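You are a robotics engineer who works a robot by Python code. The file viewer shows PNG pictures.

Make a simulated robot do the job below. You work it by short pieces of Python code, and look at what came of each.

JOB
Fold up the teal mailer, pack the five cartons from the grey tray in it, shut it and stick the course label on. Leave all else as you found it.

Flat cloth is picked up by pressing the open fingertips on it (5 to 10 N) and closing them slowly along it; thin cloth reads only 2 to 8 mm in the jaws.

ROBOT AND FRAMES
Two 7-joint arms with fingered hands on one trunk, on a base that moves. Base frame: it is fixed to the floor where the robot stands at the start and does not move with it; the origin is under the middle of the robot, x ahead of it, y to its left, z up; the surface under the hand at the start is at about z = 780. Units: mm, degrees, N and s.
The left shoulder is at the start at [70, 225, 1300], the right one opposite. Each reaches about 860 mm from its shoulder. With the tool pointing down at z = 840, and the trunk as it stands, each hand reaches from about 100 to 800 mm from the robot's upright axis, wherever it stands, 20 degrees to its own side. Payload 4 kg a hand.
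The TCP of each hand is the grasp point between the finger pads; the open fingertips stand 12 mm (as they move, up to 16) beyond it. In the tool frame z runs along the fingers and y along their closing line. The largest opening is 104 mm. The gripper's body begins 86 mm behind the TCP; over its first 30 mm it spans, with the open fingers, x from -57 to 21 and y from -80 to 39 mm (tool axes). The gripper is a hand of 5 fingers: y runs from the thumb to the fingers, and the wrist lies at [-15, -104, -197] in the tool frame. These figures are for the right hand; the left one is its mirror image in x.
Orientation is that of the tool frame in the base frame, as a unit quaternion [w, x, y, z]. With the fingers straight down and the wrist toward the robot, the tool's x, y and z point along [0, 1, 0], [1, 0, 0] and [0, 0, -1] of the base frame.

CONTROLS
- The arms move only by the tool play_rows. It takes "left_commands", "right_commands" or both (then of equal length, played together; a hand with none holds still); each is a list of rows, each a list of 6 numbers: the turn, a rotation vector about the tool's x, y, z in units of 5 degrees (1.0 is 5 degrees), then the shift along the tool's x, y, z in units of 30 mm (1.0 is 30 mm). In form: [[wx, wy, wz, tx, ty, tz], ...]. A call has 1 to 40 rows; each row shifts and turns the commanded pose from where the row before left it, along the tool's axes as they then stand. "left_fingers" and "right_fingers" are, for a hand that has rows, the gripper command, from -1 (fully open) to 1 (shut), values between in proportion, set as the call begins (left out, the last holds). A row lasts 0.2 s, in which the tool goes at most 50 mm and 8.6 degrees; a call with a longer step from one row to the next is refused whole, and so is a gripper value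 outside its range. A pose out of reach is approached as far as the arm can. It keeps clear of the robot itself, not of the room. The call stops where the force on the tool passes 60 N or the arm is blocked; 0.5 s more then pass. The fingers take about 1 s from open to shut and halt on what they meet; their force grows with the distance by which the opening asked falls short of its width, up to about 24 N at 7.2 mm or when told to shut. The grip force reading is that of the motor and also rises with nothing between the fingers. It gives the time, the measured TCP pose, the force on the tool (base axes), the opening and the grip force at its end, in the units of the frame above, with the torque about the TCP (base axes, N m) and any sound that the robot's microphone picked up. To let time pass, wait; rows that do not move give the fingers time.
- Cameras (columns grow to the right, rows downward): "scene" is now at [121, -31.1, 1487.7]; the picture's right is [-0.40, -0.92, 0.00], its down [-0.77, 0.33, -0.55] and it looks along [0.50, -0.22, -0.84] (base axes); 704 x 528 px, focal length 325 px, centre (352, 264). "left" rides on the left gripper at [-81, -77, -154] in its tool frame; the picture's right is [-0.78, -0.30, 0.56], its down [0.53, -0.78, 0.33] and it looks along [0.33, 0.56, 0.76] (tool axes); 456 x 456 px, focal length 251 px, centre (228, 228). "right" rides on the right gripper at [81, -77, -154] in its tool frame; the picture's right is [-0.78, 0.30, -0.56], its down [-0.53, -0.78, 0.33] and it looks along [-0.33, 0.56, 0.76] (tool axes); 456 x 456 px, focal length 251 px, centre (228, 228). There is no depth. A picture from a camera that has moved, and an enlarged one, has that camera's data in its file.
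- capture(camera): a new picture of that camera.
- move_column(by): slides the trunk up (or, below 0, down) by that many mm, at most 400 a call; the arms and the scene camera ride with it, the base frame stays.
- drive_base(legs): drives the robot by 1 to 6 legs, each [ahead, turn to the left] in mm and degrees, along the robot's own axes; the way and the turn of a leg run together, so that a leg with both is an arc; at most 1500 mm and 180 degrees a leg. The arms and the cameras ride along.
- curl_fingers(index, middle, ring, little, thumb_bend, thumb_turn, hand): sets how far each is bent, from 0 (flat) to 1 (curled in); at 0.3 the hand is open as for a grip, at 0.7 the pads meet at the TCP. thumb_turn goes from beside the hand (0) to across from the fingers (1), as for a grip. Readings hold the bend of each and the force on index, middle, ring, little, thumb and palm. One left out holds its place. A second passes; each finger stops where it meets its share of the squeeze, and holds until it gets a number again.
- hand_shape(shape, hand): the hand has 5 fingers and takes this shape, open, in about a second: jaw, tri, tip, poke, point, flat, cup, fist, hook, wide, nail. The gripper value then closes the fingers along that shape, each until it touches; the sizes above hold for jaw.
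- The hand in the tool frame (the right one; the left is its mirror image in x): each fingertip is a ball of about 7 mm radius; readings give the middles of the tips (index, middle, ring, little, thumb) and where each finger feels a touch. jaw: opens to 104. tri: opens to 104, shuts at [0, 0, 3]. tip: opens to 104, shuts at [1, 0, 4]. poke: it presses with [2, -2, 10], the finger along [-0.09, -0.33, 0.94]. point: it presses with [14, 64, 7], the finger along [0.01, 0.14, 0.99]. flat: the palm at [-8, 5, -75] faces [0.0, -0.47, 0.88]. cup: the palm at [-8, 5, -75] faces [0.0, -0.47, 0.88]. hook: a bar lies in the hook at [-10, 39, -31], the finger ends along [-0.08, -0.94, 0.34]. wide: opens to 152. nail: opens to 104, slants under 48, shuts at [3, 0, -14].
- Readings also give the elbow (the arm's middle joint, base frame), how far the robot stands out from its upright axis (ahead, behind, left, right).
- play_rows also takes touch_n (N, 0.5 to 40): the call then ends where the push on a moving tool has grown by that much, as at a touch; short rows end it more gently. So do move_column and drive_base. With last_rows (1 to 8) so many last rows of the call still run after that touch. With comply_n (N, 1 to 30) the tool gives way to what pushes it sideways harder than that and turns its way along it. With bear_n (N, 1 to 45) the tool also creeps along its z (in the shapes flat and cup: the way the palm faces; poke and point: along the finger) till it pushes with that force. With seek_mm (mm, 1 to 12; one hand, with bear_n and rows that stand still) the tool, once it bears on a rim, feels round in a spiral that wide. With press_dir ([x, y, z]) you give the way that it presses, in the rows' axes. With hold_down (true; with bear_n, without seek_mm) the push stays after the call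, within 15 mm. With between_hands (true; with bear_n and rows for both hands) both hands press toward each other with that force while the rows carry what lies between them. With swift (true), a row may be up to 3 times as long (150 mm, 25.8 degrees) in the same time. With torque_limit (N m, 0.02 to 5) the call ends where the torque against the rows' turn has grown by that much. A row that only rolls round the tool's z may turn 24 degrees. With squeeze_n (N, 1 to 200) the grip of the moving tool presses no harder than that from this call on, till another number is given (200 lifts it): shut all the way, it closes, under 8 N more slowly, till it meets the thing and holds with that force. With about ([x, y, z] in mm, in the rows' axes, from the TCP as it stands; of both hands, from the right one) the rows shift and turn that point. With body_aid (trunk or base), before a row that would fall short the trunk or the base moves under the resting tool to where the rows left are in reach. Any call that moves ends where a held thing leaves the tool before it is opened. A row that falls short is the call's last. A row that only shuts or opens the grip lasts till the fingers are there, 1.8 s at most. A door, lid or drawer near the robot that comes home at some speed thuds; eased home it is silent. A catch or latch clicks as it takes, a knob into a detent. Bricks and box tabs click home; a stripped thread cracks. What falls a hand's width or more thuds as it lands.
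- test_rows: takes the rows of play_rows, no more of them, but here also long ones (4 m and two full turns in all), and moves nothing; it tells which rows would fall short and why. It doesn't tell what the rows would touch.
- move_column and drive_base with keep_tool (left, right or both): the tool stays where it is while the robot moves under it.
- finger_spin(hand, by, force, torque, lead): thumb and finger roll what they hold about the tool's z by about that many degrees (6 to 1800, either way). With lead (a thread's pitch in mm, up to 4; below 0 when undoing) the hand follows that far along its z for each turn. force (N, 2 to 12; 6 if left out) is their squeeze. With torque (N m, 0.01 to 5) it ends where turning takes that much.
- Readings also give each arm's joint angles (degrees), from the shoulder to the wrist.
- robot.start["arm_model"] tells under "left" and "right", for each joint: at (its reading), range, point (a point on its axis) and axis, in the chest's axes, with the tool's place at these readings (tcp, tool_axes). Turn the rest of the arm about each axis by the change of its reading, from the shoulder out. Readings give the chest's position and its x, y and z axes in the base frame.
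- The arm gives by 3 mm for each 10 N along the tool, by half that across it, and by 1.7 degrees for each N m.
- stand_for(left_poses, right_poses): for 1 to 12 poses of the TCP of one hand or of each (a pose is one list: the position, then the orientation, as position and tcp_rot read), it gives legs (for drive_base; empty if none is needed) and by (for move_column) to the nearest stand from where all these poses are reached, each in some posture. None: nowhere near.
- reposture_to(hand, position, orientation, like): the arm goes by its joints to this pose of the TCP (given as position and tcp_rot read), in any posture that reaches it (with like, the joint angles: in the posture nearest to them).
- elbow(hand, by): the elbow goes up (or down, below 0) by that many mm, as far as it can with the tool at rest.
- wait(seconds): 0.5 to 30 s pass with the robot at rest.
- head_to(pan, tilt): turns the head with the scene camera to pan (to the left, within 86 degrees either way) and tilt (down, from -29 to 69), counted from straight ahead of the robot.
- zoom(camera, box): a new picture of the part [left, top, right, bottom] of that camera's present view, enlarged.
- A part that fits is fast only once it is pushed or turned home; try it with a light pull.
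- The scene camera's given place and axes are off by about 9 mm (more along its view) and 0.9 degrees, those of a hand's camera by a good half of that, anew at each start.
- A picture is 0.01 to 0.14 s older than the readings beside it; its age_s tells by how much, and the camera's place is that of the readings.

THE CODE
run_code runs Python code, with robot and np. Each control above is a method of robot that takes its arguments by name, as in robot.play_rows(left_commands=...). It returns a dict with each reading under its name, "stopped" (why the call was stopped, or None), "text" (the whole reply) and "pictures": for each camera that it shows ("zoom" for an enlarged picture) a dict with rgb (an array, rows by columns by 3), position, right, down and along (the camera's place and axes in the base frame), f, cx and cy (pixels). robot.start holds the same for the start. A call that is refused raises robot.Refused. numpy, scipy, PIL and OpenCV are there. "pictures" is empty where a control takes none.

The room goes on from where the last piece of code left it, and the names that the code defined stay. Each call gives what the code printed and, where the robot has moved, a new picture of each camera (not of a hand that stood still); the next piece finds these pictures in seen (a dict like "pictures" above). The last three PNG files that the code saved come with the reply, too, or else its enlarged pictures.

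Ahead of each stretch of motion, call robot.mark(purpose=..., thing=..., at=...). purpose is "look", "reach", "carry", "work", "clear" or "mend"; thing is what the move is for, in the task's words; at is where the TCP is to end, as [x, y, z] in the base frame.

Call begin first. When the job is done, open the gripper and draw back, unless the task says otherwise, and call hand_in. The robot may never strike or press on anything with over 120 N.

Request:
begin()

```text
The code runs in /workdir/runs/start0.
time: 0.0
left_position: [427.7, 110.1, 1036.0]
left_tcp_rot: [0.001, 0.707, 0.707, 0.0]
left_wrist_force: [0.1, 0.1, 0.5]
left_torque: [-0.01, -0.01, 0.02]
left_gripper_width: 103.8
left_grasp_force: 0.1
left_shape: jaw
left_bend: [0.3, 0.3, 0.3, 0.3, 0.3, 0.97]
left_finger forces: [0.0, 0.1, 0.1, 0.0, 0.1, 0.0]
left_fingertips: [[-6.1, 58.4, 2.9], [10.6, 59.5, 4.3], [27.4, 59.7, 0.3], [43.1, 56.8, -19.3], [-0.3, -59.5, 2.1]]
left_joint angles: [15.2, 4.7, -26.0, 135.5, -5.9, -113.8, 23.4]
left_elbow: [174.2, 239.6, 984.6]
right_position: [474.2, -312.3, 974.6]
right_tcp_rot: [0.0, 0.707, 0.707, 0.0]
right_wrist_force: [0.0, -0.4, -0.2]
right_torque: [0.02, 0.01, -0.01]
right_gripper_width: 103.6
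right_grasp_force: 0.1
right_shape: jaw
right_bend: [0.3, 0.3, 0.3, 0.3, 0.3, 0.97]
right_finger forces: [0.0, 0.0, 0.1, 0.0, 0.1, 0.1]
right_fingertips: [[5.6, 58.2, 3.2], [-11.3, 59.2, 4.0], [-27.7, 58.9, -0.2], [-43.5, 57.2, -18.9], [0.2, -59.1, 2.3]]
right_joint angles: [3.8, 39.6, -2.9, 122.8, 30.6, -82.3, 22.5]
right_elbow: [108.1, -433.5, 1047.2]
trunk travel left (down, up): [-795.0, 145.0]
robot x, y, heading: [-2.3, -0.7, 0.1]
stands out: [551.0, 270.0, 313.0, 512.0]
chest position: [0.6, -0.3, 1299.2]
chest axes: [[1.0, 0.0, -0.0001], [0.0, 1.0, 0.0001], [0.0001, -0.0001, 1.0]]
head pan, tilt: [-23.6, 56.7]
at 0 s; pictures: scene, right, left
```

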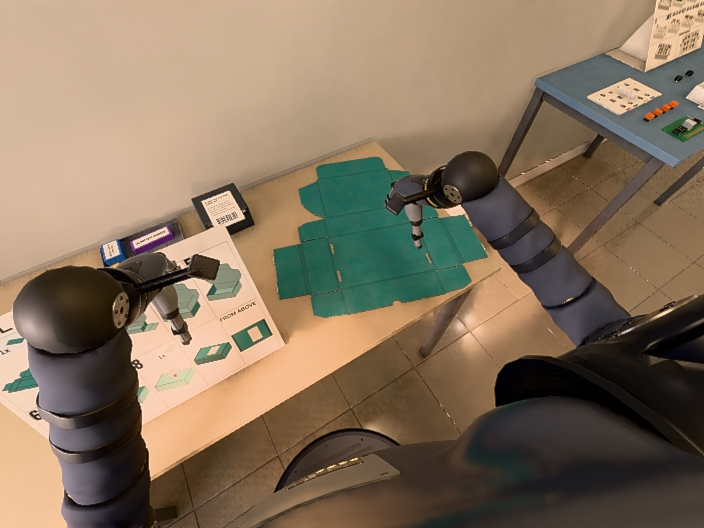

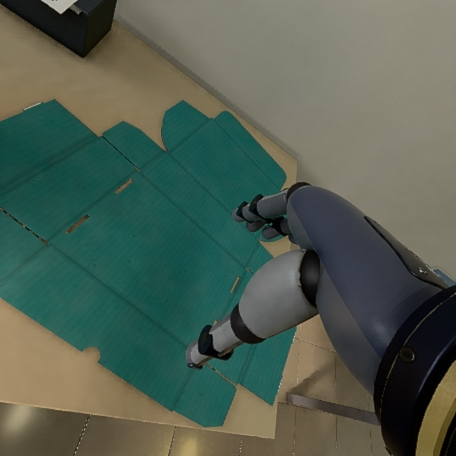

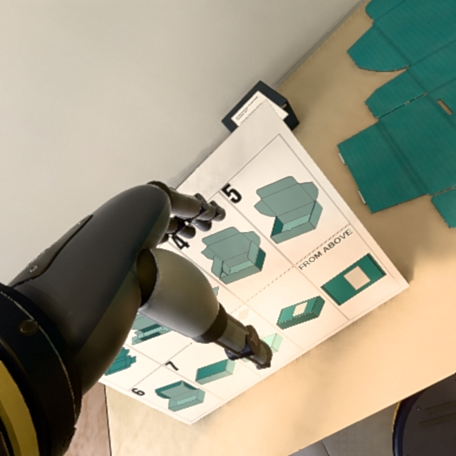

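```python
import os
from PIL import Image
print(os.getcwd())
print(robot.start.keys())
for k,v in robot.start['pictures'].items():
    print(k,{kk:(vv if kk!='rgb' else vv.shape) for kk,vv in v.items()})
print(robot.start['arm_model'])
z=robot.zoom(camera='scene',box=[0,200,300,440])
z=robot.zoom(camera='scene',box=[260,130,520,330])
z=robot.zoom(camera='scene',box=[80,170,270,290])
```

```text
/workdir/runs/start0
dict_keys(['stopped', 'text', 'time', 'left_position', 'left_tcp_rot', 'left_wrist_force', 'left_torque', 'left_gripper_width', 'left_grasp_force', 'left_shape', 'left_bend', 'left_finger forces', 'left_fingertips', 'left_joint angles', 'left_elbow', 'right_position', 'right_tcp_rot', 'right_wrist_force', 'right_torque', 'right_gripper_width', 'right_grasp_force', 'right_shape', 'right_bend', 'right_finger forces', 'right_fingertips', 'right_joint angles', 'right_elbow', 'trunk travel left (down, up)', 'robot x, y, heading', 'stands out', 'chest position', 'chest axes', 'head pan, tilt', 'pictures', 'arm_model'])
scene {'position': array([ 121. ,  -31.1, 1487.7]), 'right': array([-0.4004, -0.9163,  0.    ]), 'down': array([-0.7662,  0.3348, -0.5484]), 'along': array([ 0.5026, -0.2195, -0.8362]), 'f': 325.2, 'cx': 352.0, 'cy': 264.0, 'age_s': 0.029, 'rgb': (528, 704, 3)}
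right {'position': array([ 397.7, -231.3, 1128.3]), 'right': array([ 0.2958, -0.7766,  0.5562]), 'down': array([-0.7767, -0.5345, -0.3332]), 'along': array([ 0.5561, -0.3333, -0.7613]), 'f': 251.1, 'cx': 228.0, 'cy': 228.0, 'age_s': 0.05, 'rgb': (456, 456, 3)}
left {'position': array([ 348.9,   28.9, 1188.6]), 'right': array([-0.2956, -0.7758, -0.5576]), 'down': array([-0.7766,  0.5351, -0.3327]), 'along': array([ 0.5564,  0.3347, -0.7606]), 'f': 251.1, 'cx': 228.0, 'cy': 228.0, 'age_s': 0.024, 'rgb': (456, 456, 3)}
{'left': {'at': [15.21, 4.67, -25.99, 135.53, -5.94, -113.81, 23.45], 'range': [[-66.0, 170.0], [-23.0, 147.0], [-147.0, 147.0], [2.0, 144.0], [-164.0, 164.0], [-115.0, 115.0], [-172.0, 172.0]], 'point': [[69.8, 155.1, 0.1], [69.8, 225.1, 0.1], [95.7, 233.2, -95.2], [173.7, 243.2, -313.3], [232.3, 202.0, -241.8], [322.4, 125.3, -67.4], [355.5, 125.3, -111.3]], 'axis': [[0.0, -1.0, 0.0001], [0.9649, 0.0, 0.2625], [-0.2616, -0.0813, 0.9617], [-0.4036, -0.8959, -0.1856], [-0.4274, 0.364, -0.8275], [-0.3178, -0.9174, -0.2394], [-0.6018, 0.0001, 0.7987]], 'slides': [False, False, False, False, False, False, False], 'tcp': [426.8, 110.3, -264.6], 'tool_axes': [[0.0, 1.0, -0.0001], [1.0, 0.0, 0.0], [0.0, -0.0001, -1.0]]}, 'right': {'at': [3.81, 39.62, -2.94, 122.8, 30.62, -82.35, 22.45], 'range': [[-66.0, 170.0], [-23.0, 147.0], [-147.0, 147.0], [2.0, 144.0], [-164.0, 164.0], [-115.0, 115.0], [-172.0, 172.0]], 'point': [[69.8, -154.9, 0.1], [69.8, -224.9, 0.1], [74.9, -288.0, -76.0], [106.7, -434.5, -252.8], [198.9, -407.3, -221.3], [370.0, -327.4, -127.5], [403.1, -327.4, -171.4]], 'axis': [[0.0, -1.0, 0.0001], [-0.9978, 0.0, -0.0667], [0.0514, -0.6377, -0.7686], [0.0087, -0.7693, 0.6389], [0.8116, 0.3786, 0.4449], [0.305, -0.9241, 0.2301], [0.6019, -0.0002, -0.7985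]], 'slides': [False, False, False, False, False, False, False], 'tcp': [474.5, -312.5, -324.7], 'tool_axes': [[0.0, 1.0, -0.0002], [1.0, 0.0, 0.0001], [0.0001, -0.0002, -1.0]]}}
at 0 s; pictures: 002_zoom.png, 003_zoom.png, 004_zoom.png
```

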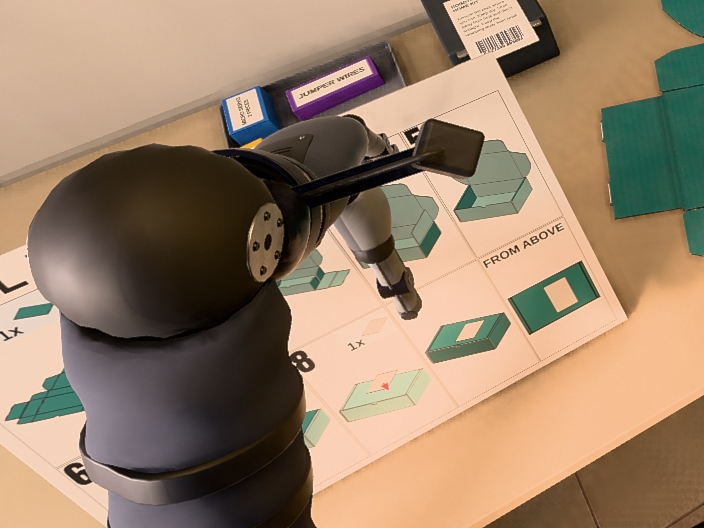

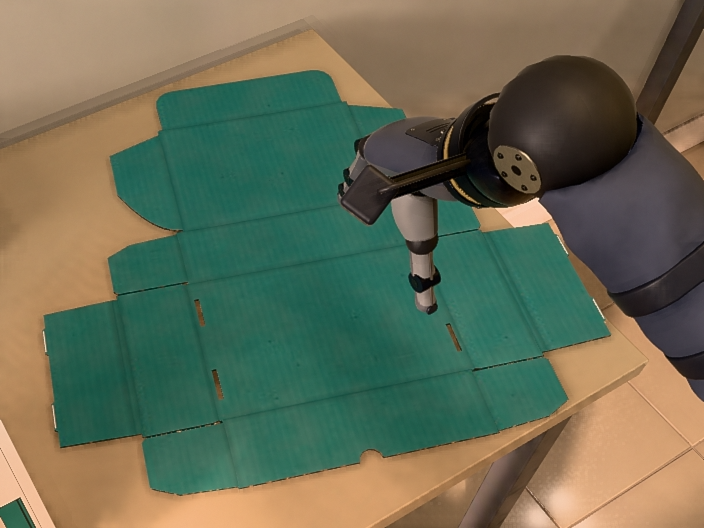

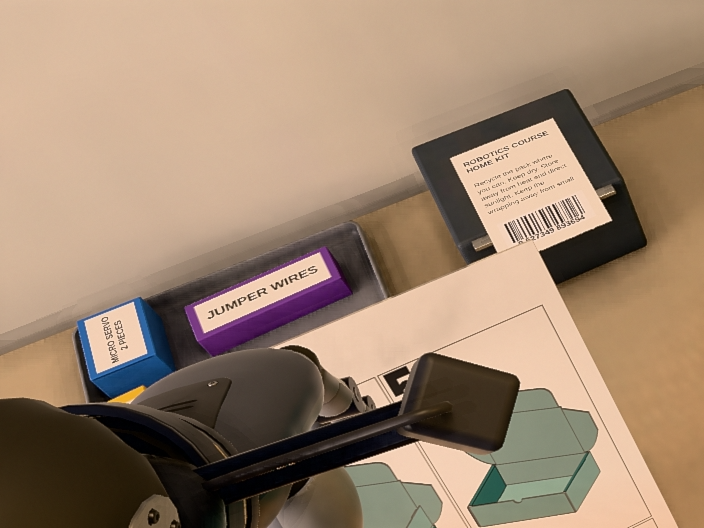

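```python
z=robot.zoom(camera='left',box=[180,100,420,340])
z=robot.zoom(camera='left',box=[90,260,300,440])
z=robot.zoom(camera='right',box=[0,80,320,440])
```

```text
at 0 s; pictures: 005_zoom.png, 006_zoom.png, 007_zoom.png
```

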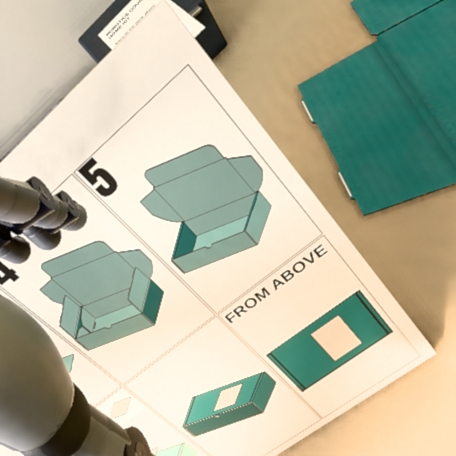

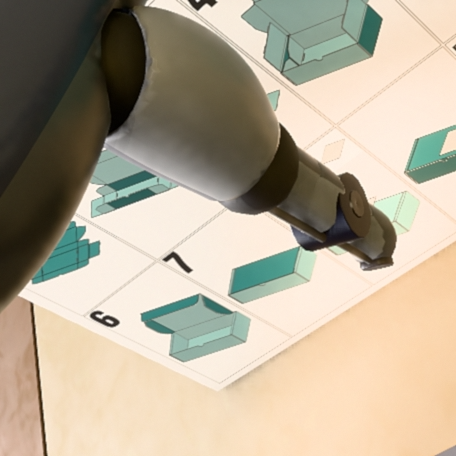

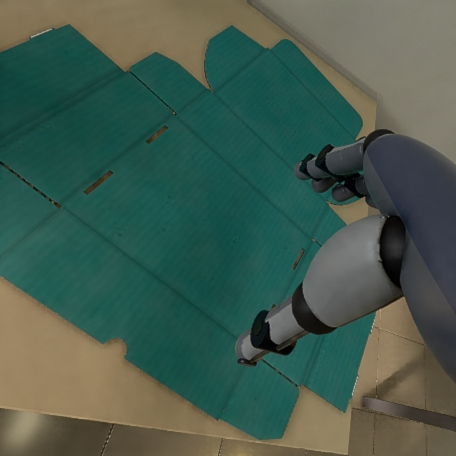

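```python
import cv2, numpy as np
from scipy.spatial.transform import Rotation as Rot
np.set_printoptions(precision=1,suppress=True,linewidth=160)
def ray(p,u,v):
    d=np.array(p['along'])+np.array(p['right'])*(u-p['cx'])/p['f']+np.array(p['down'])*(v-p['cy'])/p['f']
    return d/np.linalg.norm(d)
def bp(p,u,v,z=780):
    d=ray(p,u,v);o=np.array(p['position'],float)
    return o+d*(z-o[2])/d[2]
def proj(p,X):
    X=np.array(X,float)-np.array(p['position'])
    a=X@np.array(p['along'])
    return np.stack([p['cx']+p['f']*(X@np.array(p['right']))/a,p['cy']+p['f']*(X@np.array(p['down']))/a],-1)
def tri(obs):
    A=np.zeros((3,3));b=np.zeros(3)
    for p,u,v in obs:
        d=ray(p,u,v);M=np.eye(3)-np.outer(d,d);A+=M;b+=M@np.array(p['position'])
    X=np.linalg.solve(A,b)
    return X,[np.round(proj(p,X)-[u,v],1) for p,u,v in obs]
def ortho(p,x0,x1,y0,y1,z=780,s=1.5,name=None,grid=50):
    # up = +x, left=+y
    H=int((x1-x0)*s);W=int((y1-y0)*s)
    xs=x1-(np.arange(H)+.5)/s; ys=y1-(np.arange(W)+.5)/s
    X,Y=np.meshgrid(xs,ys,indexing='ij')
    P=np.stack([X,Y,np.full_like(X,z)],-1)
    uv=proj(p,P).astype(np.float32)
    im=cv2.remap(np.ascontiguousarray(p['rgb']),uv[...,0]-.5,uv[...,1]-.5,cv2.INTER_CUBIC)
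    if grid:
        ov=im.copy()
        for x in range(int(np.ceil(x0/grid))*grid,int(x1)+1,grid):
            r=int((x1-x)*s);cv2.line(ov,(0,r),(W,r),(255,255,0),1)
        for y in range(int(np.ceil(y0/grid))*grid,int(y1)+1,grid):
            c=int((y1-y)*s);cv2.line(ov,(c,0),(c,H),(255,255,0),1)
        im=cv2.addWeighted(im,.75,ov,.25,0)
        for x in range(int(np.ceil(x0/grid))*grid,int(x1)+1,grid):
            r=int((x1-x)*s);cv2.putText(im,str(x),(2,r-2),0,.4,(255,0,0),1)
        for y in range(int(np.ceil(y0/grid))*grid,int(y1)+1,grid):
            c=int((y1-y)*s);cv2.putText(im,str(y),(c+2,12),0,.4,(255,0,0),1)
    if name: Image.fromarray(im).save(name)
    return im
S0=robot.start['pictures']
zs=robot.zoom(camera='scene',box=[260,130,520,330])['pictures']['zoom']
print({k:v for k,v in zs.items() if k!='rgb'})
ortho(zs,250,850,-700,0,name='o1.png');
ortho(S0['right'],250,850,-700,0,name='o2.png');
ortho(S0['scene'],150,950,-750,750,s=0.9,name='o3.png',grid=100);
```

```text
{'position': array([ 121. ,  -31.1, 1487.7]), 'right': array([-0.4, -0.9,  0. ]), 'down': array([-0.8,  0.3, -0.5]), 'along': array([ 0.5, -0.2, -0.8]), 'f': 858.6, 'cx': 251.7, 'cy': 353.8, 'age_s': 0.029}
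at 0 s; pictures: o1.png, o2.png, o3.png
```

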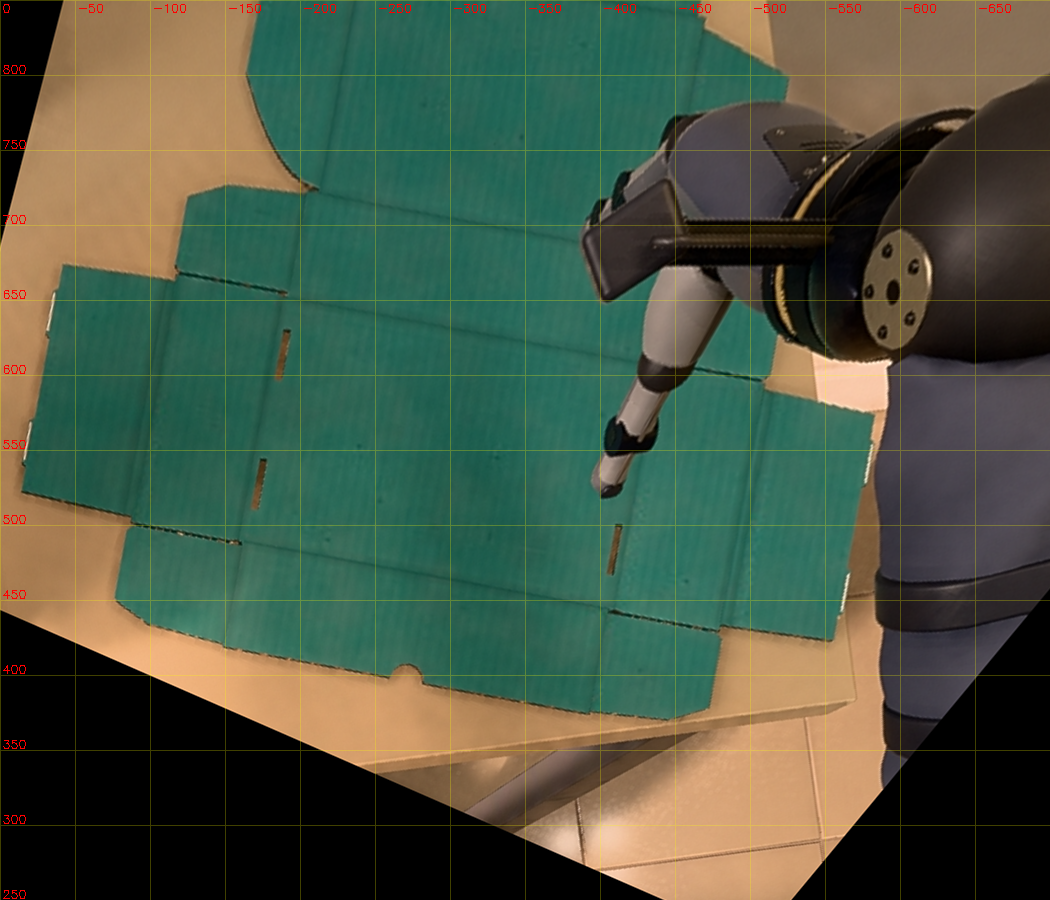

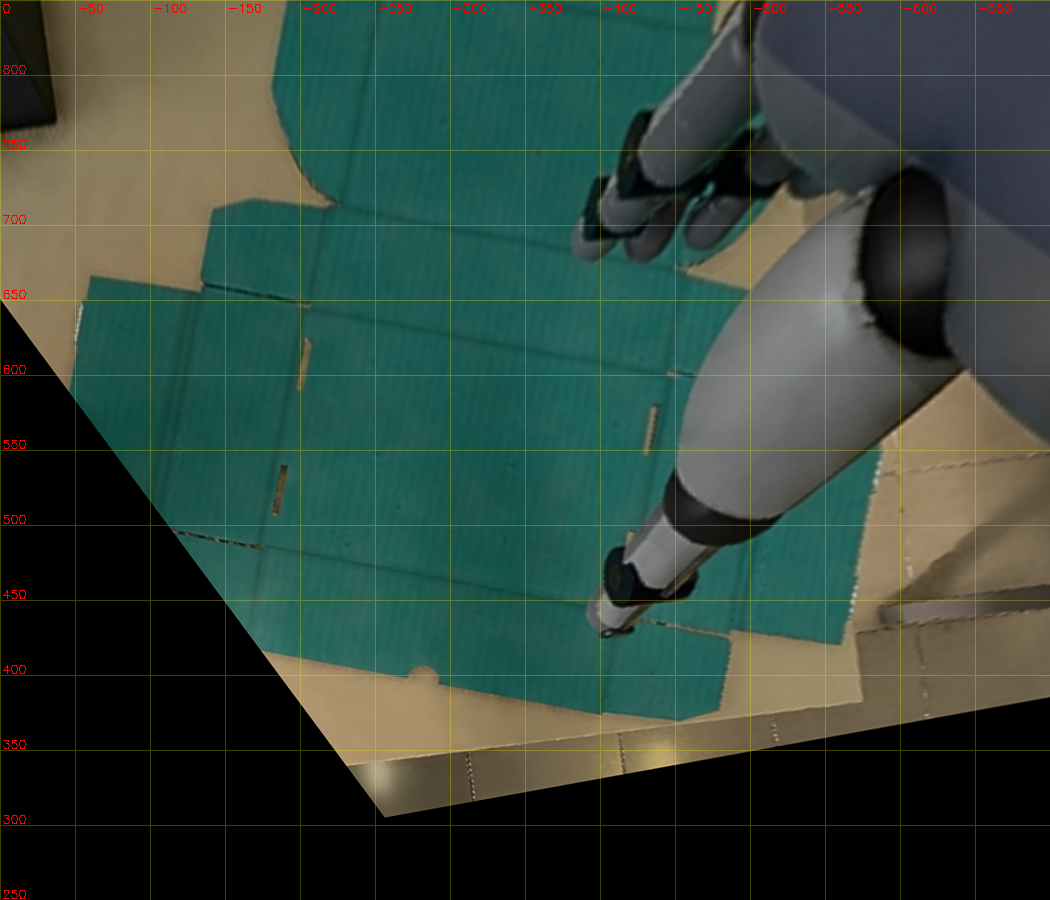

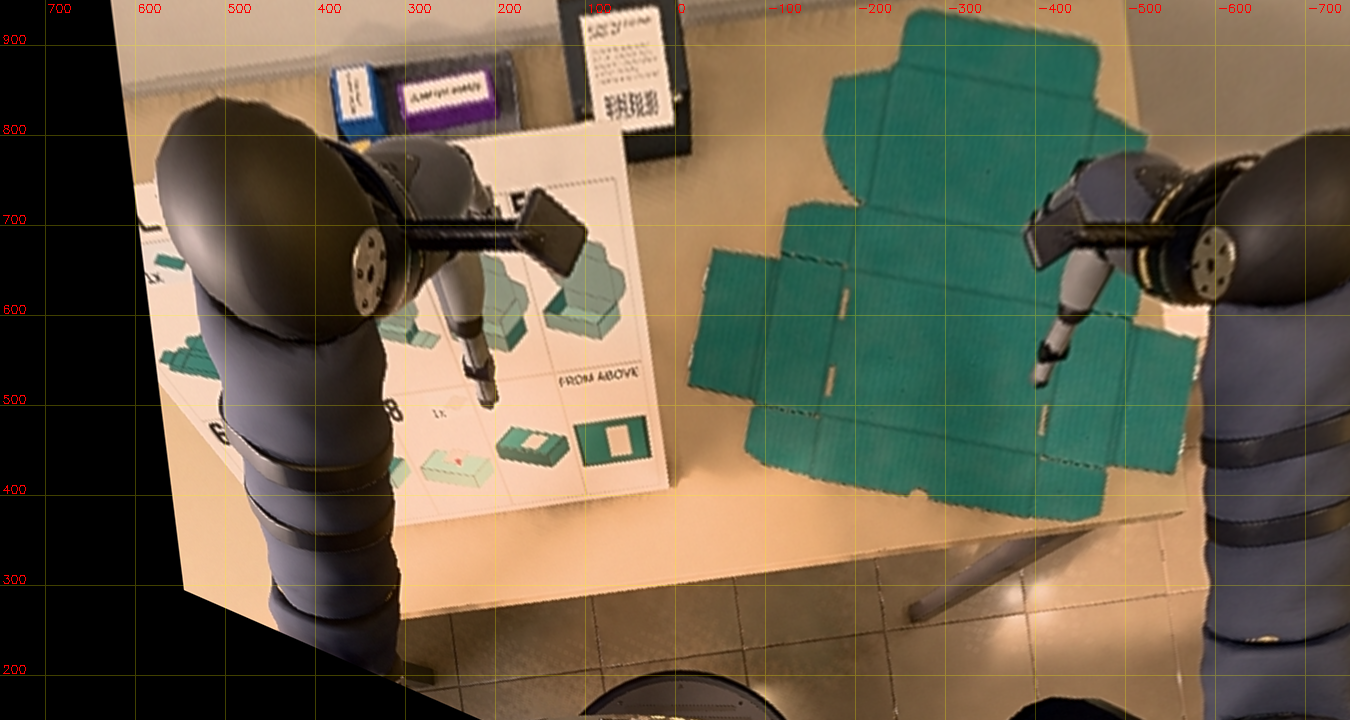

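```python
ZS={}
for i,(cam,box) in enumerate([('scene',[265,230,385,320]),('scene',[380,215,500,305]),('scene',[285,145,405,235])]):
    ZS[i]=robot.zoom(camera=cam,box=box)['pictures']['zoom']
```

```text
at 0 s; pictures: 009_zoom.png, 010_zoom.png, 011_zoom.png
```

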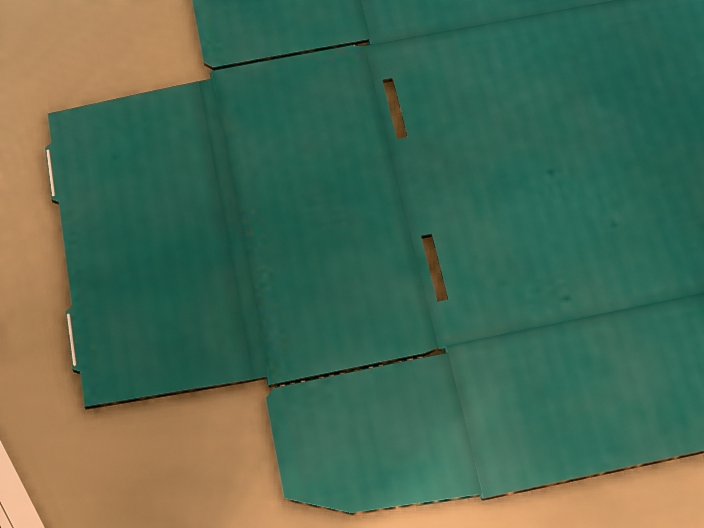

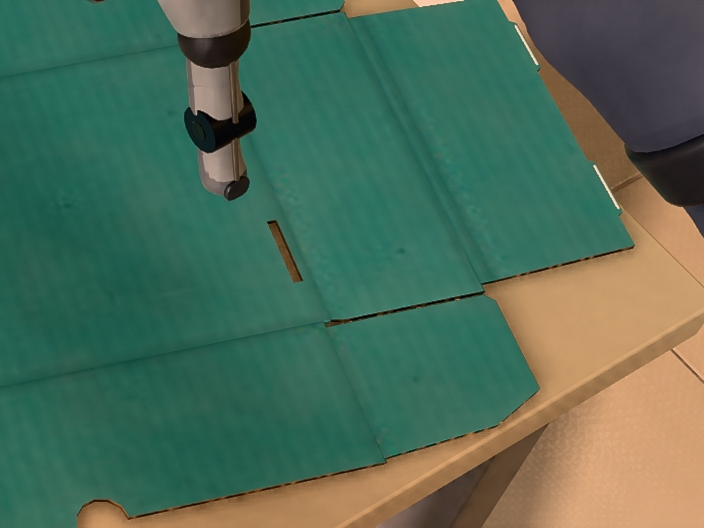

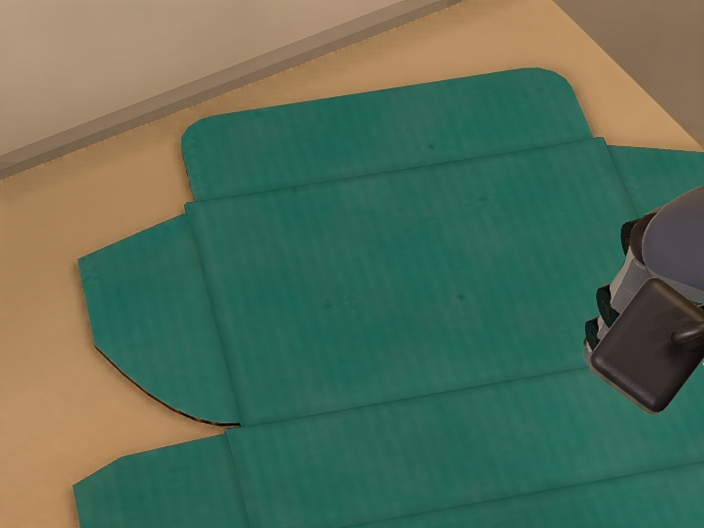

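```python
for i,(cam,box) in enumerate([('right',[0,85,150,235]),('right',[160,300,310,450]),('right',[0,270,150,420])]):
    ZS[3+i]=robot.zoom(camera=cam,box=box)['pictures']['zoom']
```

```text
at 0 s; pictures: 012_zoom.png, 013_zoom.png, 014_zoom.png
```

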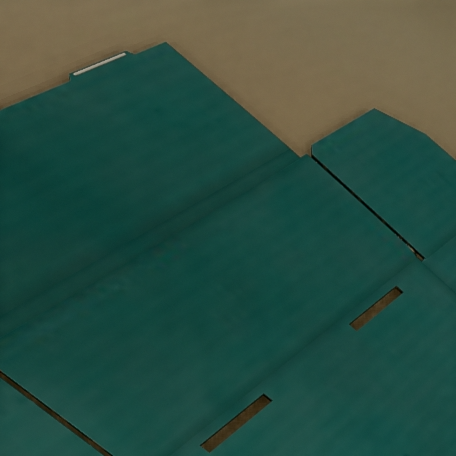

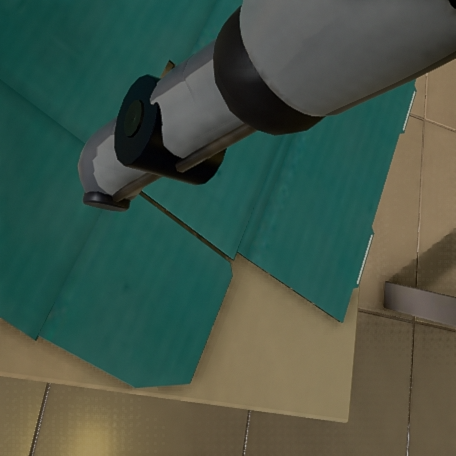

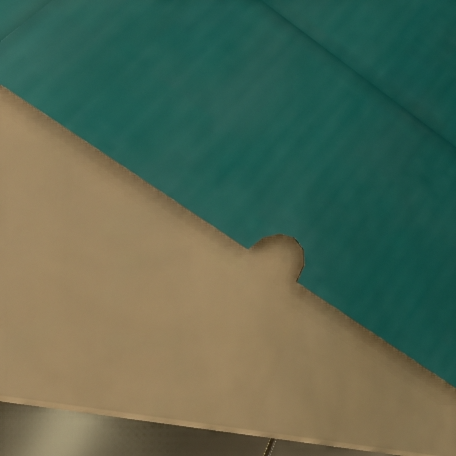

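```python
pts={'Linner far':[(ZS[0],48,113),(ZS[3],165,42)],
'LB ear':[(ZS[0],204,65),(ZS[3],312,146)],
'LBslot far':[(ZS[0],388,79),(ZS[3],400,289)],
'LBslot near':[(ZS[0],402,138),(ZS[3],353,327)],
'LFslot far':[(ZS[0],427,235),(ZS[3],268,397)],
'LFslot near':[(ZS[0],442,300),(ZS[3],204,448)],
'Rinner near':[(ZS[1],634,246),(ZS[4],343,322)],
'RF ear1':[(ZS[1],539,387),(ZS[4],191,383)],
'RF ear2':[(ZS[1],503,424),(ZS[4],134,386)],
'Fwall R':[(ZS[1],386,462),(ZS[4],38,340)],
'Router near':[(ZS[1],484,293),(ZS[4],234,260)],
'notch':[(ZS[1],129,517),(ZS[5],297,283)],
'table corner':[(zs,645,362),(ZS[4],348,422)],
'card TR':[(S0['scene'],224,225),(S0['left'],267,100)],
'card BR':[(S0['scene'],284,343),(S0['left'],409,286)],
'Linner far(L)':[(ZS[0],48,113),(S0['left'],337,145)],
}
for k,v in pts.items():
    X,r=tri(v);print(k,X,r)
```

```text
Linner far [696.2 -42.6 746.5] [array([2.4, 6.7]), array([ 3.5, -5.7])]
LB ear [ 701.3 -121.1  738. ] [array([1.7, 5.2]), array([ 2.5, -4.1])]
LBslot far [ 656.  -201.7  737.2] [array([4. , 7.2]), array([ 2.7, -6.7])]
LBslot near [ 616.9 -194.4  742.1] [array([5.6, 7.4]), array([ 2.2, -8.3])]
LFslot far [ 556.3 -183.8  750.9] [array([8. , 7.2]), array([  0.8, -10.6])]
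LFslot near [ 519.5 -176.8  755.3] [array([9.4, 6.9]), array([ -0.3, -12.1])]
Rinner near [ 419.  -548.1  791.7] [array([ 1.7, -3.1]), array([-3.2,  0.4])]
RF ear1 [ 376.9 -470.9  788. ] [array([ 4.4, -4.3]), array([-6.1, -1. ])]
RF ear2 [ 369.5 -448.9  781.8] [array([ 2.7, -2.2]), array([-3.6, -1. ])]
Fwall R [ 374.1 -396.8  781.4] [array([ 8.5, -4.8]), array([-9.4, -4.2])]
Router near [ 425.1 -474.7  791.5] [array([ 4.2, -4.9]), array([-6.1, -0.6])]
notch [ 395.4 -289.4  773.6] [array([12.3, -0.9]), array([ -8.9, -10.5])]
table corner [ 381.8 -562.8  788.6] [array([ 1.5, -2.5]), array([-6. ,  0.6])]
card TR [ 543.2   21.3 1048.8] [array([3.7, 1.6]), array([-7.7, -0.6])]
card BR [395.2   2.4 827.3] [array([ 1.1, -1.2]), array([-1.7,  2.3])]
Linner far(L) [617.9 -40.8 845.1] [array([ 2.8, 10.2]), array([-1.4, -2.4])]
at 0 s; pictures: none, as the robot has not moved
```

```python
L=S0['left']
def hit(p,u,v,P0,n):
    d=ray(p,u,v);o=np.array(p['position'],float)
    return o+d*((np.array(P0)-o)@n)/(d@n)
zl=robot.zoom(camera='left',box=[90,260,300,440])['pictures']['zoom']
BR=bp(L,409.5,286,783);BL=bp(zl,222,390,783)
e=(BL-BR);print(BR,BL,np.linalg.norm(e));e/=np.linalg.norm(e)
Q=hit(zl,22,292,BL,e);d=Q-BL;print(Q,np.degrees(np.arctan2(d[2],np.hypot(d[0],d[1]))))
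n=np.cross(e,d);n/=np.linalg.norm(n)
print('TR left',hit(L,267,100,BR,n),'TR scene',hit(S0['scene'],224,225,BR,n), 'BR scene',bp(S0['scene'],284,343,783))
for nm,(u,v) in dict(tabcorner=(501,266),tabfar=(375,139),tabfront=(152,478),backedge=(0,283)).items(): print(nm,bp(S0['scene'],u,v))
```

```text
[402.3  -4.6 783. ] [344.8 401.1 783. ] 409.7925568838087
[436.2 414.1 940.7] 59.67154234941745
TR left [ 550.2   15.9 1038.1] TR scene [ 552.8   26.9 1045.3] BR scene [411.9   7.7 783. ]
tabcorner [ 386.  -568.3  780. ]
tabfar [ 991.  -498.4  780. ]
tabfront [265.6 302.5 780. ]
backedge [847.4 614.4 780. ]
at 0 s; pictures: 015_zoom.png
```

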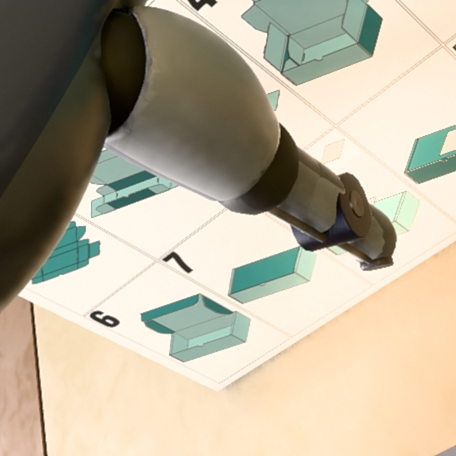

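```python
robot.mark(purpose='look',thing='floor beside the table',at=[474,-312,975])
r=robot.head_to(pan=-78,tilt=42)
print(r['text'])
```

```text
time: 1.6
left_position: [427.7, 110.1, 1036.0]
left_tcp_rot: [0.001, 0.707, 0.707, 0.0]
left_wrist_force: [-0.1, 0.1, 0.2]
left_torque: [0.01, -0.04, -0.01]
left_gripper_width: 103.8
left_grasp_force: 0.1
left_shape: jaw
left_bend: [0.3, 0.3, 0.3, 0.3, 0.3, 0.97]
left_finger forces: [0.1, 0.1, 0.0, 0.0, 0.0, 0.1]
left_fingertips: [[-6.1, 58.4, 2.9], [10.6, 59.5, 4.3], [27.4, 59.7, 0.3], [43.1, 56.8, -19.3], [-0.3, -59.5, 2.1]]
left_joint angles: [15.2, 4.7, -26.0, 135.5, -5.9, -113.8, 23.4]
left_elbow: [174.2, 239.6, 984.6]
right_position: [474.1, -312.3, 974.6]
right_tcp_rot: [0.0, 0.707, 0.707, 0.0]
right_wrist_force: [-0.2, -0.2, -0.3]
right_torque: [0.0, 0.0, 0.03]
right_gripper_width: 103.6
right_grasp_force: 0.0
right_shape: jaw
right_bend: [0.3, 0.3, 0.3, 0.3, 0.3, 0.97]
right_finger forces: [0.1, 0.1, 0.0, 0.1, 0.0, 0.0]
right_fingertips: [[5.6, 58.2, 3.2], [-11.3, 59.2, 4.0], [-27.7, 58.9, -0.2], [-43.5, 57.2, -18.9], [0.2, -59.1, 2.3]]
right_joint angles: [3.8, 39.6, -2.9, 122.8, 30.6, -82.3, 22.5]
right_elbow: [108.1, -433.5, 1047.2]
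trunk travel left (down, up): [-795.0, 145.0]
robot x, y, heading: [-2.3, -0.7, 0.1]
stands out: [551.0, 270.0, 313.0, 512.0]
chest position: [0.5, -0.3, 1299.2]
chest axes: [[1.0, 0.0, -0.0001], [0.0, 1.0, 0.0001], [0.0001, -0.0001, 1.0]]
head pan, tilt: [-78.0, 42.1]
at 2 s; pictures: scene
```

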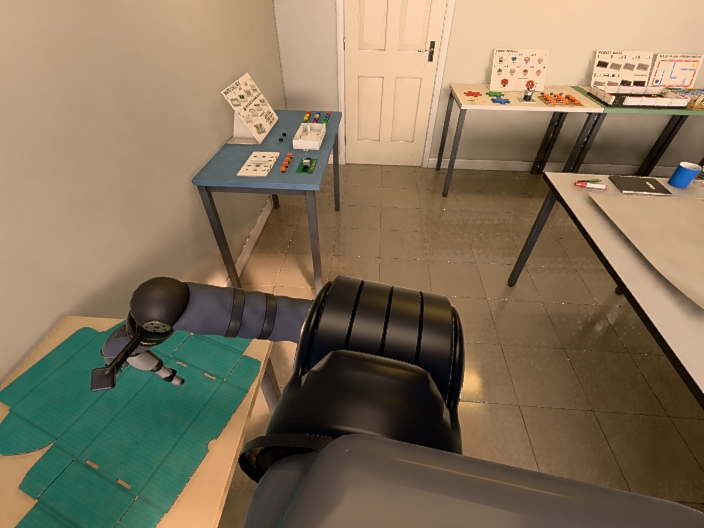

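```python
S1=seen['scene']
print({k:v for k,v in S1.items() if k!='rgb'})
for nm,(u,v,z) in dict(reartab=(542,172,750),reartab2=(704,392,750),leg=(512,285,0),blue1=(192,179,750),blue2=(320,184,750),corner=(272,340,780),far=(63,316,780)).items(): print(nm,bp(S1,u,v,z))
z1=robot.zoom(camera='scene',box=[0,300,304,528])['pictures']['zoom']
z1b=robot.zoom(camera='scene',box=[190,60,350,180])['pictures']['zoom']
ortho(z1,300,1000,-650,-50,name='o1.png');
```

```text
{'position': array([  69.5,  -91.2, 1509.5]), 'right': array([-1. , -0.2,  0. ]), 'down': array([-0.1,  0.7, -0.7]), 'along': array([ 0.2, -0.7, -0.7]), 'f': 325.2, 'cx': 352.0, 'cy': 264.0, 'age_s': 0.051}
reartab [ -554.2 -1795.2   750. ]
reartab2 [-687.8 -637.9  750. ]
leg [ -637.1 -1742.7     0. ]
blue1 [ 1140.5 -1358.8   750. ]
blue2 [  512.7 -1440.9   750. ]
corner [ 382.6 -542.1  780. ]
far [ 995.1 -494.7  780. ]
at 2 s; pictures: o1.png
```

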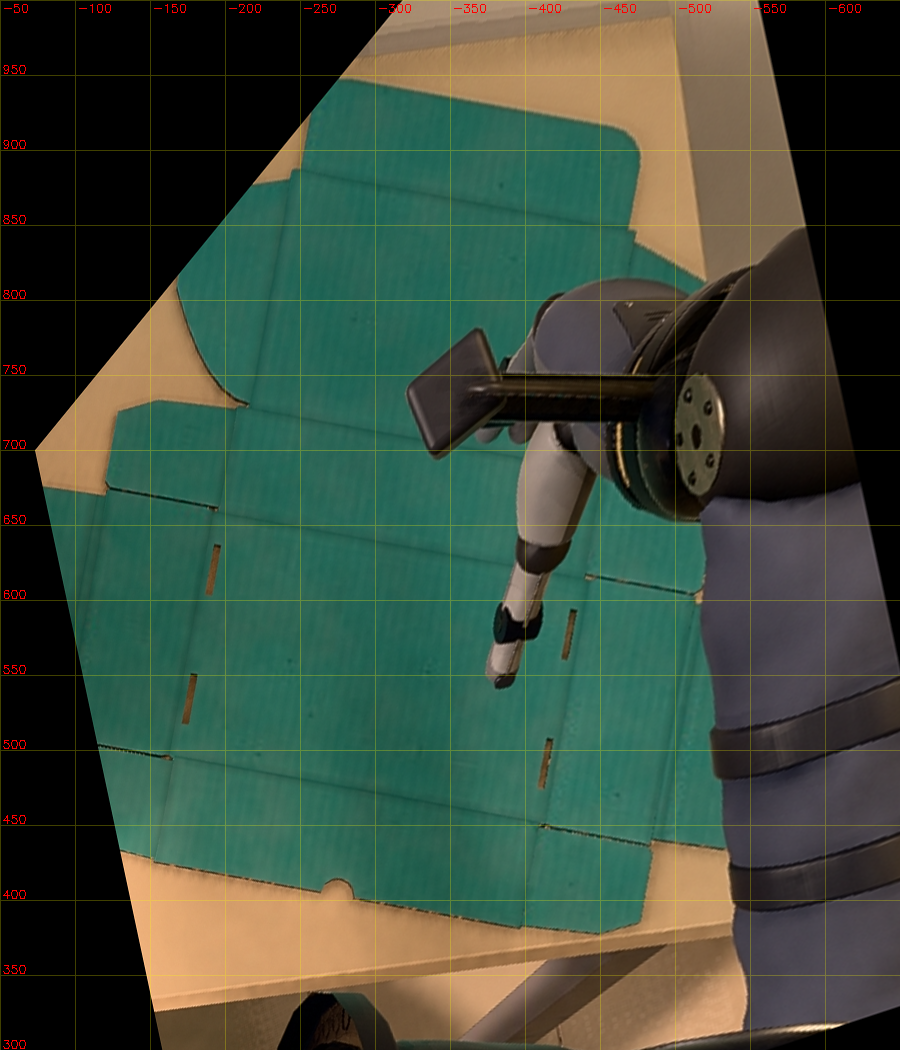

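```python
LOG=[]
st={k:v for k,v in robot.start.items()}
def upd(r):
    for k,v in r.items():
        if k not in('pictures',): st[k]=v
    return r
def brief(r,hands=('left','right')):
    print('t',r.get('time'),'stopped:',r.get('stopped'))
    for h in hands:
        if h+'_position' in r:
            print(h,'p',np.array(r[h+'_position']),'q',r[h+'_tcp_rot'],'F',r[h+'_wrist_force'],'T',r[h+'_torque'],'w',r[h+'_gripper_width'],'ff',r.get(h+'_finger forces'),'J',r.get(h+'_joint angles'))
    known=set(robot.start.keys())
    ex={k:v for k,v in r.items() if k not in known}
    if ex: print(ex)
robot.mark(purpose='reach',thing='teal mailer',at=[420,-370,1036])
r=upd(robot.drive_base(legs=[[0,-89],[533,0],[0,96.6]]))
print(r['text'])
r=upd(robot.head_to(pan=8,tilt=56))
```

```text
time: 12.5
left_position: [417.6, -377.8, 1034.2]
left_tcp_rot: [0.0, 0.654, 0.757, -0.001]
left_wrist_force: [-0.4, -0.2, -0.7]
left_torque: [0.0, 0.01, 0.02]
left_gripper_width: 103.8
left_grasp_force: 0.0
left_shape: jaw
left_bend: [0.3, 0.3, 0.3, 0.3, 0.3, 0.97]
left_finger forces: [0.0, 0.0, 0.0, 0.0, 0.0, 0.0]
left_fingertips: [[-6.1, 58.4, 2.9], [10.6, 59.5, 4.3], [27.4, 59.7, 0.3], [43.1, 56.8, -19.3], [-0.3, -59.5, 2.1]]
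left_joint angles: [15.1, 4.7, -26.0, 135.6, -5.9, -113.7, 23.4]
left_elbow: [146.5, -279.8, 986.9]
right_position: [525.1, -789.2, 974.5]
right_tcp_rot: [0.0, 0.653, 0.757, 0.0]
right_wrist_force: [0.1, 0.1, -0.4]
right_torque: [0.03, 0.0, 0.01]
right_gripper_width: 103.6
right_grasp_force: 0.0
right_shape: jaw
right_bend: [0.3, 0.3, 0.3, 0.3, 0.3, 0.97]
right_finger forces: [0.1, 0.1, 0.1, 0.1, 0.1, 0.0]
right_fingertips: [[5.6, 58.2, 3.2], [-11.3, 59.2, 4.0], [-27.7, 58.9, -0.2], [-43.5, 57.2, -18.9], [0.2, -59.1, 2.3]]
right_joint angles: [3.8, 39.6, -3.1, 122.8, 30.5, -82.3, 22.5]
right_elbow: [183.4, -961.9, 1045.1]
trunk travel left (down, up): [-795.0, 145.0]
robot x, y, heading: [10.2, -548.1, 8.3]
stands out: [551.0, 270.0, 313.0, 512.0]
chest position: [11.7, -547.4, 1299.7]
chest axes: [[0.9894, 0.1451, -0.0002], [-0.1451, 0.9894, -0.0001], [0.0002, 0.0001, 1.0]]
head pan, tilt: [-78.0, 42.1]
at 15 s; pictures: scene, right, left
```

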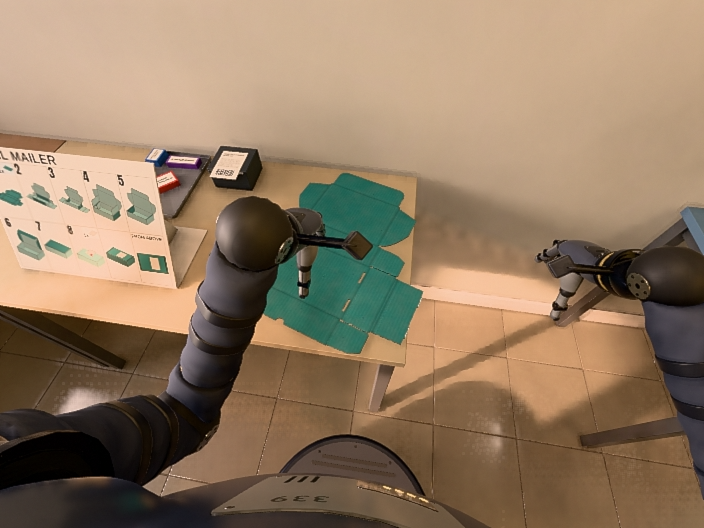

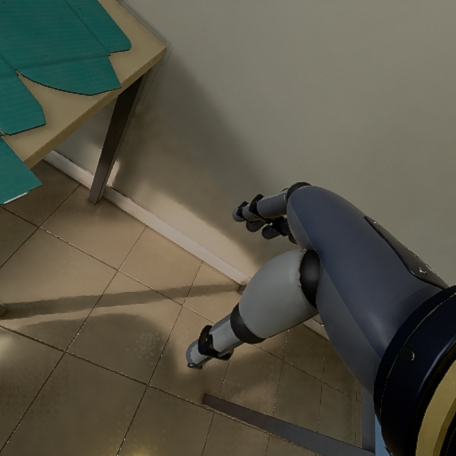

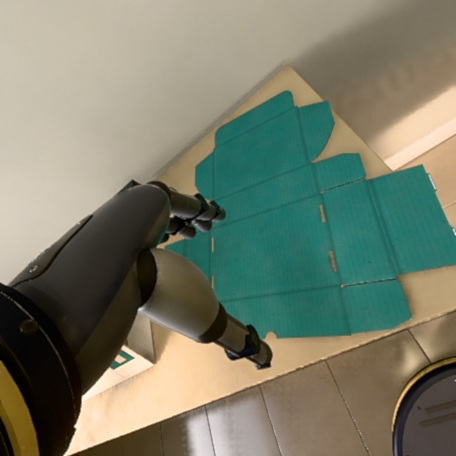

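```python
S2=dict(seen)
za=robot.zoom(camera='scene',box=[0,140,190,290])['pictures']['zoom']
zb=robot.zoom(camera='scene',box=[135,130,275,235])['pictures']['zoom']
zc=robot.zoom(camera='scene',box=[210,160,490,370])['pictures']['zoom']
```

```text
at 15 s; pictures: 023_zoom.png, 024_zoom.png, 025_zoom.png
```

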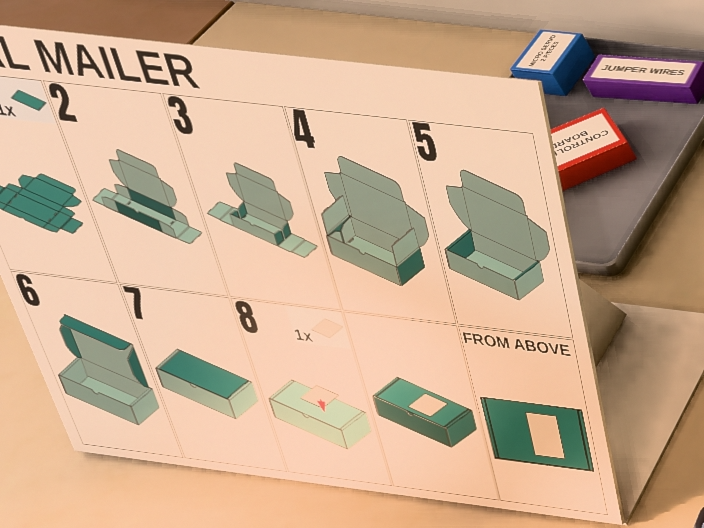

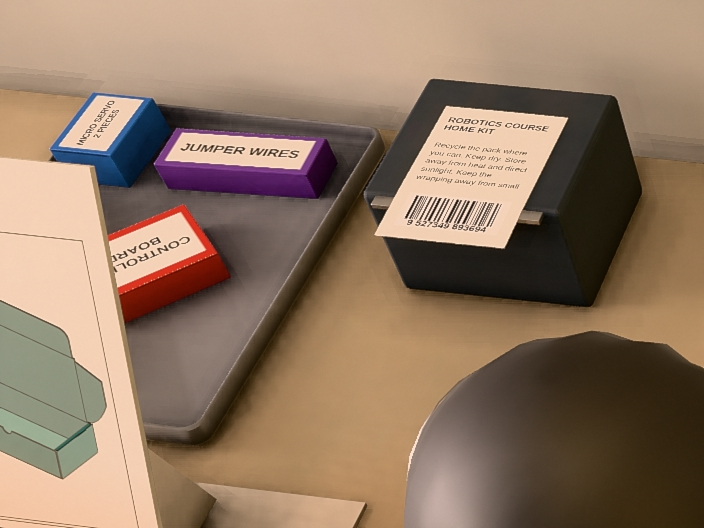

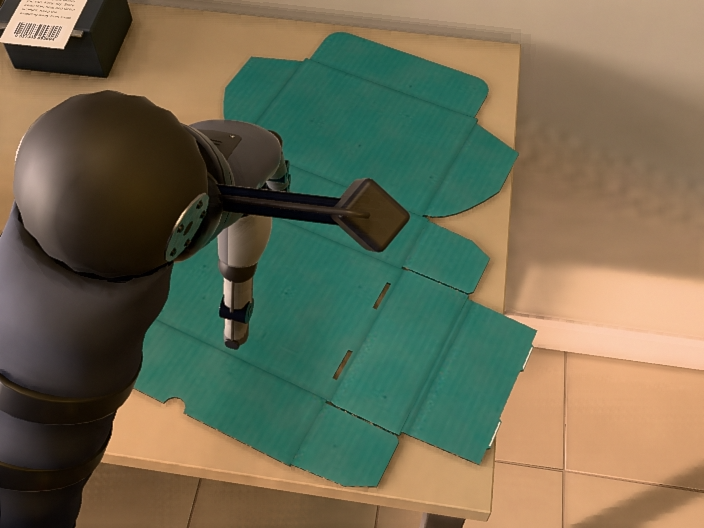

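```python
robot.zoom(camera='scene',box=[0,165,95,235]);
robot.zoom(camera='scene',box=[5,218,100,288]);
robot.zoom(camera='scene',box=[85,170,180,282]);
```

```text
at 15 s; pictures: 026_zoom.png, 027_zoom.png, 028_zoom.png
```

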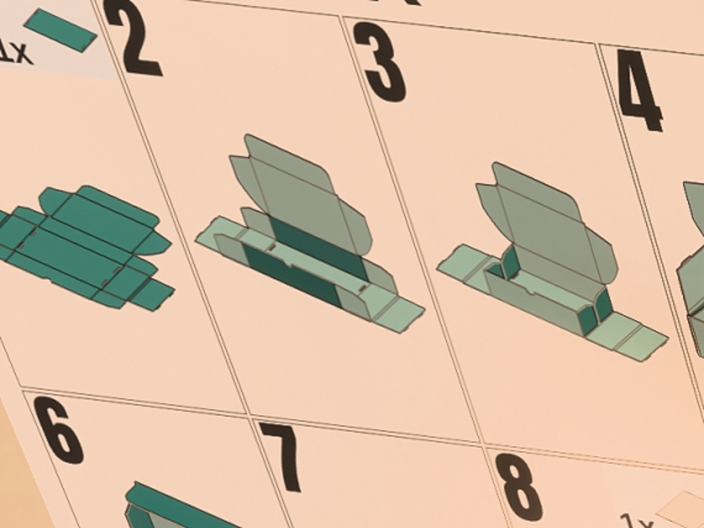

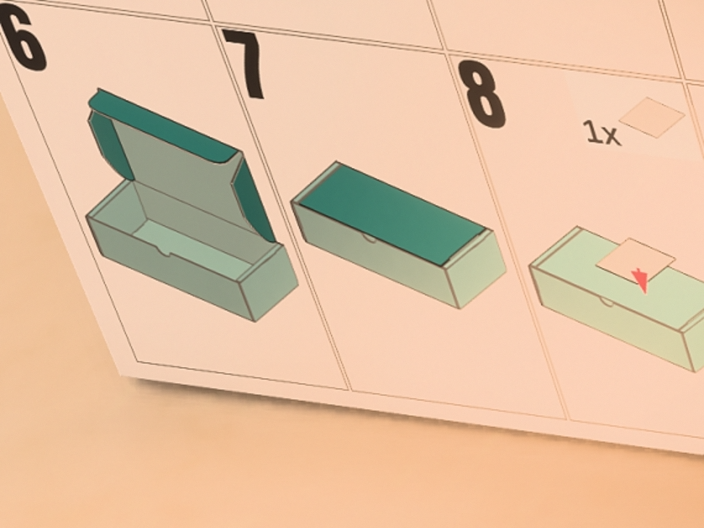

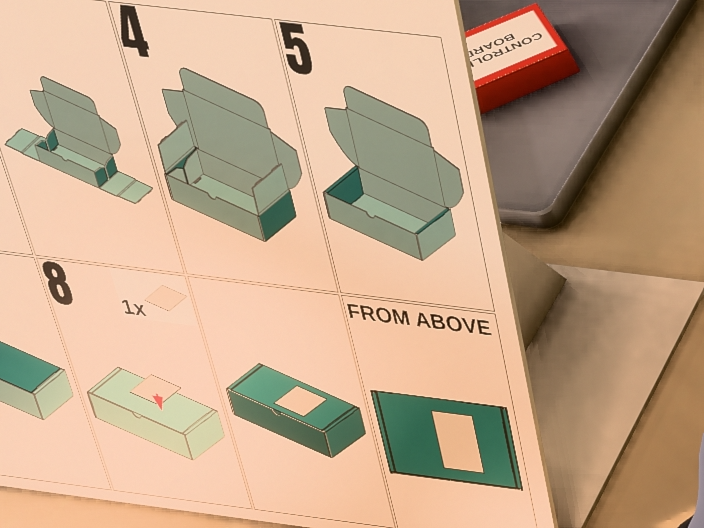

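```python
ZS[6]=robot.zoom(camera='left',box=[256,140,456,340])['pictures']['zoom']
ZS[7]=robot.zoom(camera='right',box=[0,10,200,210])['pictures']['zoom']
ZS[8]=robot.zoom(camera='scene',box=[280,260,440,380])['pictures']['zoom']
ZS[9]=robot.zoom(camera='left',box=[180,55,400,275])['pictures']['zoom']
ZS[10]=robot.zoom(camera='scene',box=[280,160,440,280])['pictures']['zoom']
def show(p,name,s=2):
    Image.fromarray(p['rgb']).resize((p['rgb'].shape[1]*s,p['rgb'].shape[0]*s),Image.BICUBIC).save(name)
show(ZS[6],'a.png');show(ZS[7],'b.png');show(ZS[8],'c.png',1)
```

```text
at 15 s; pictures: a.png, b.png, c.png
```

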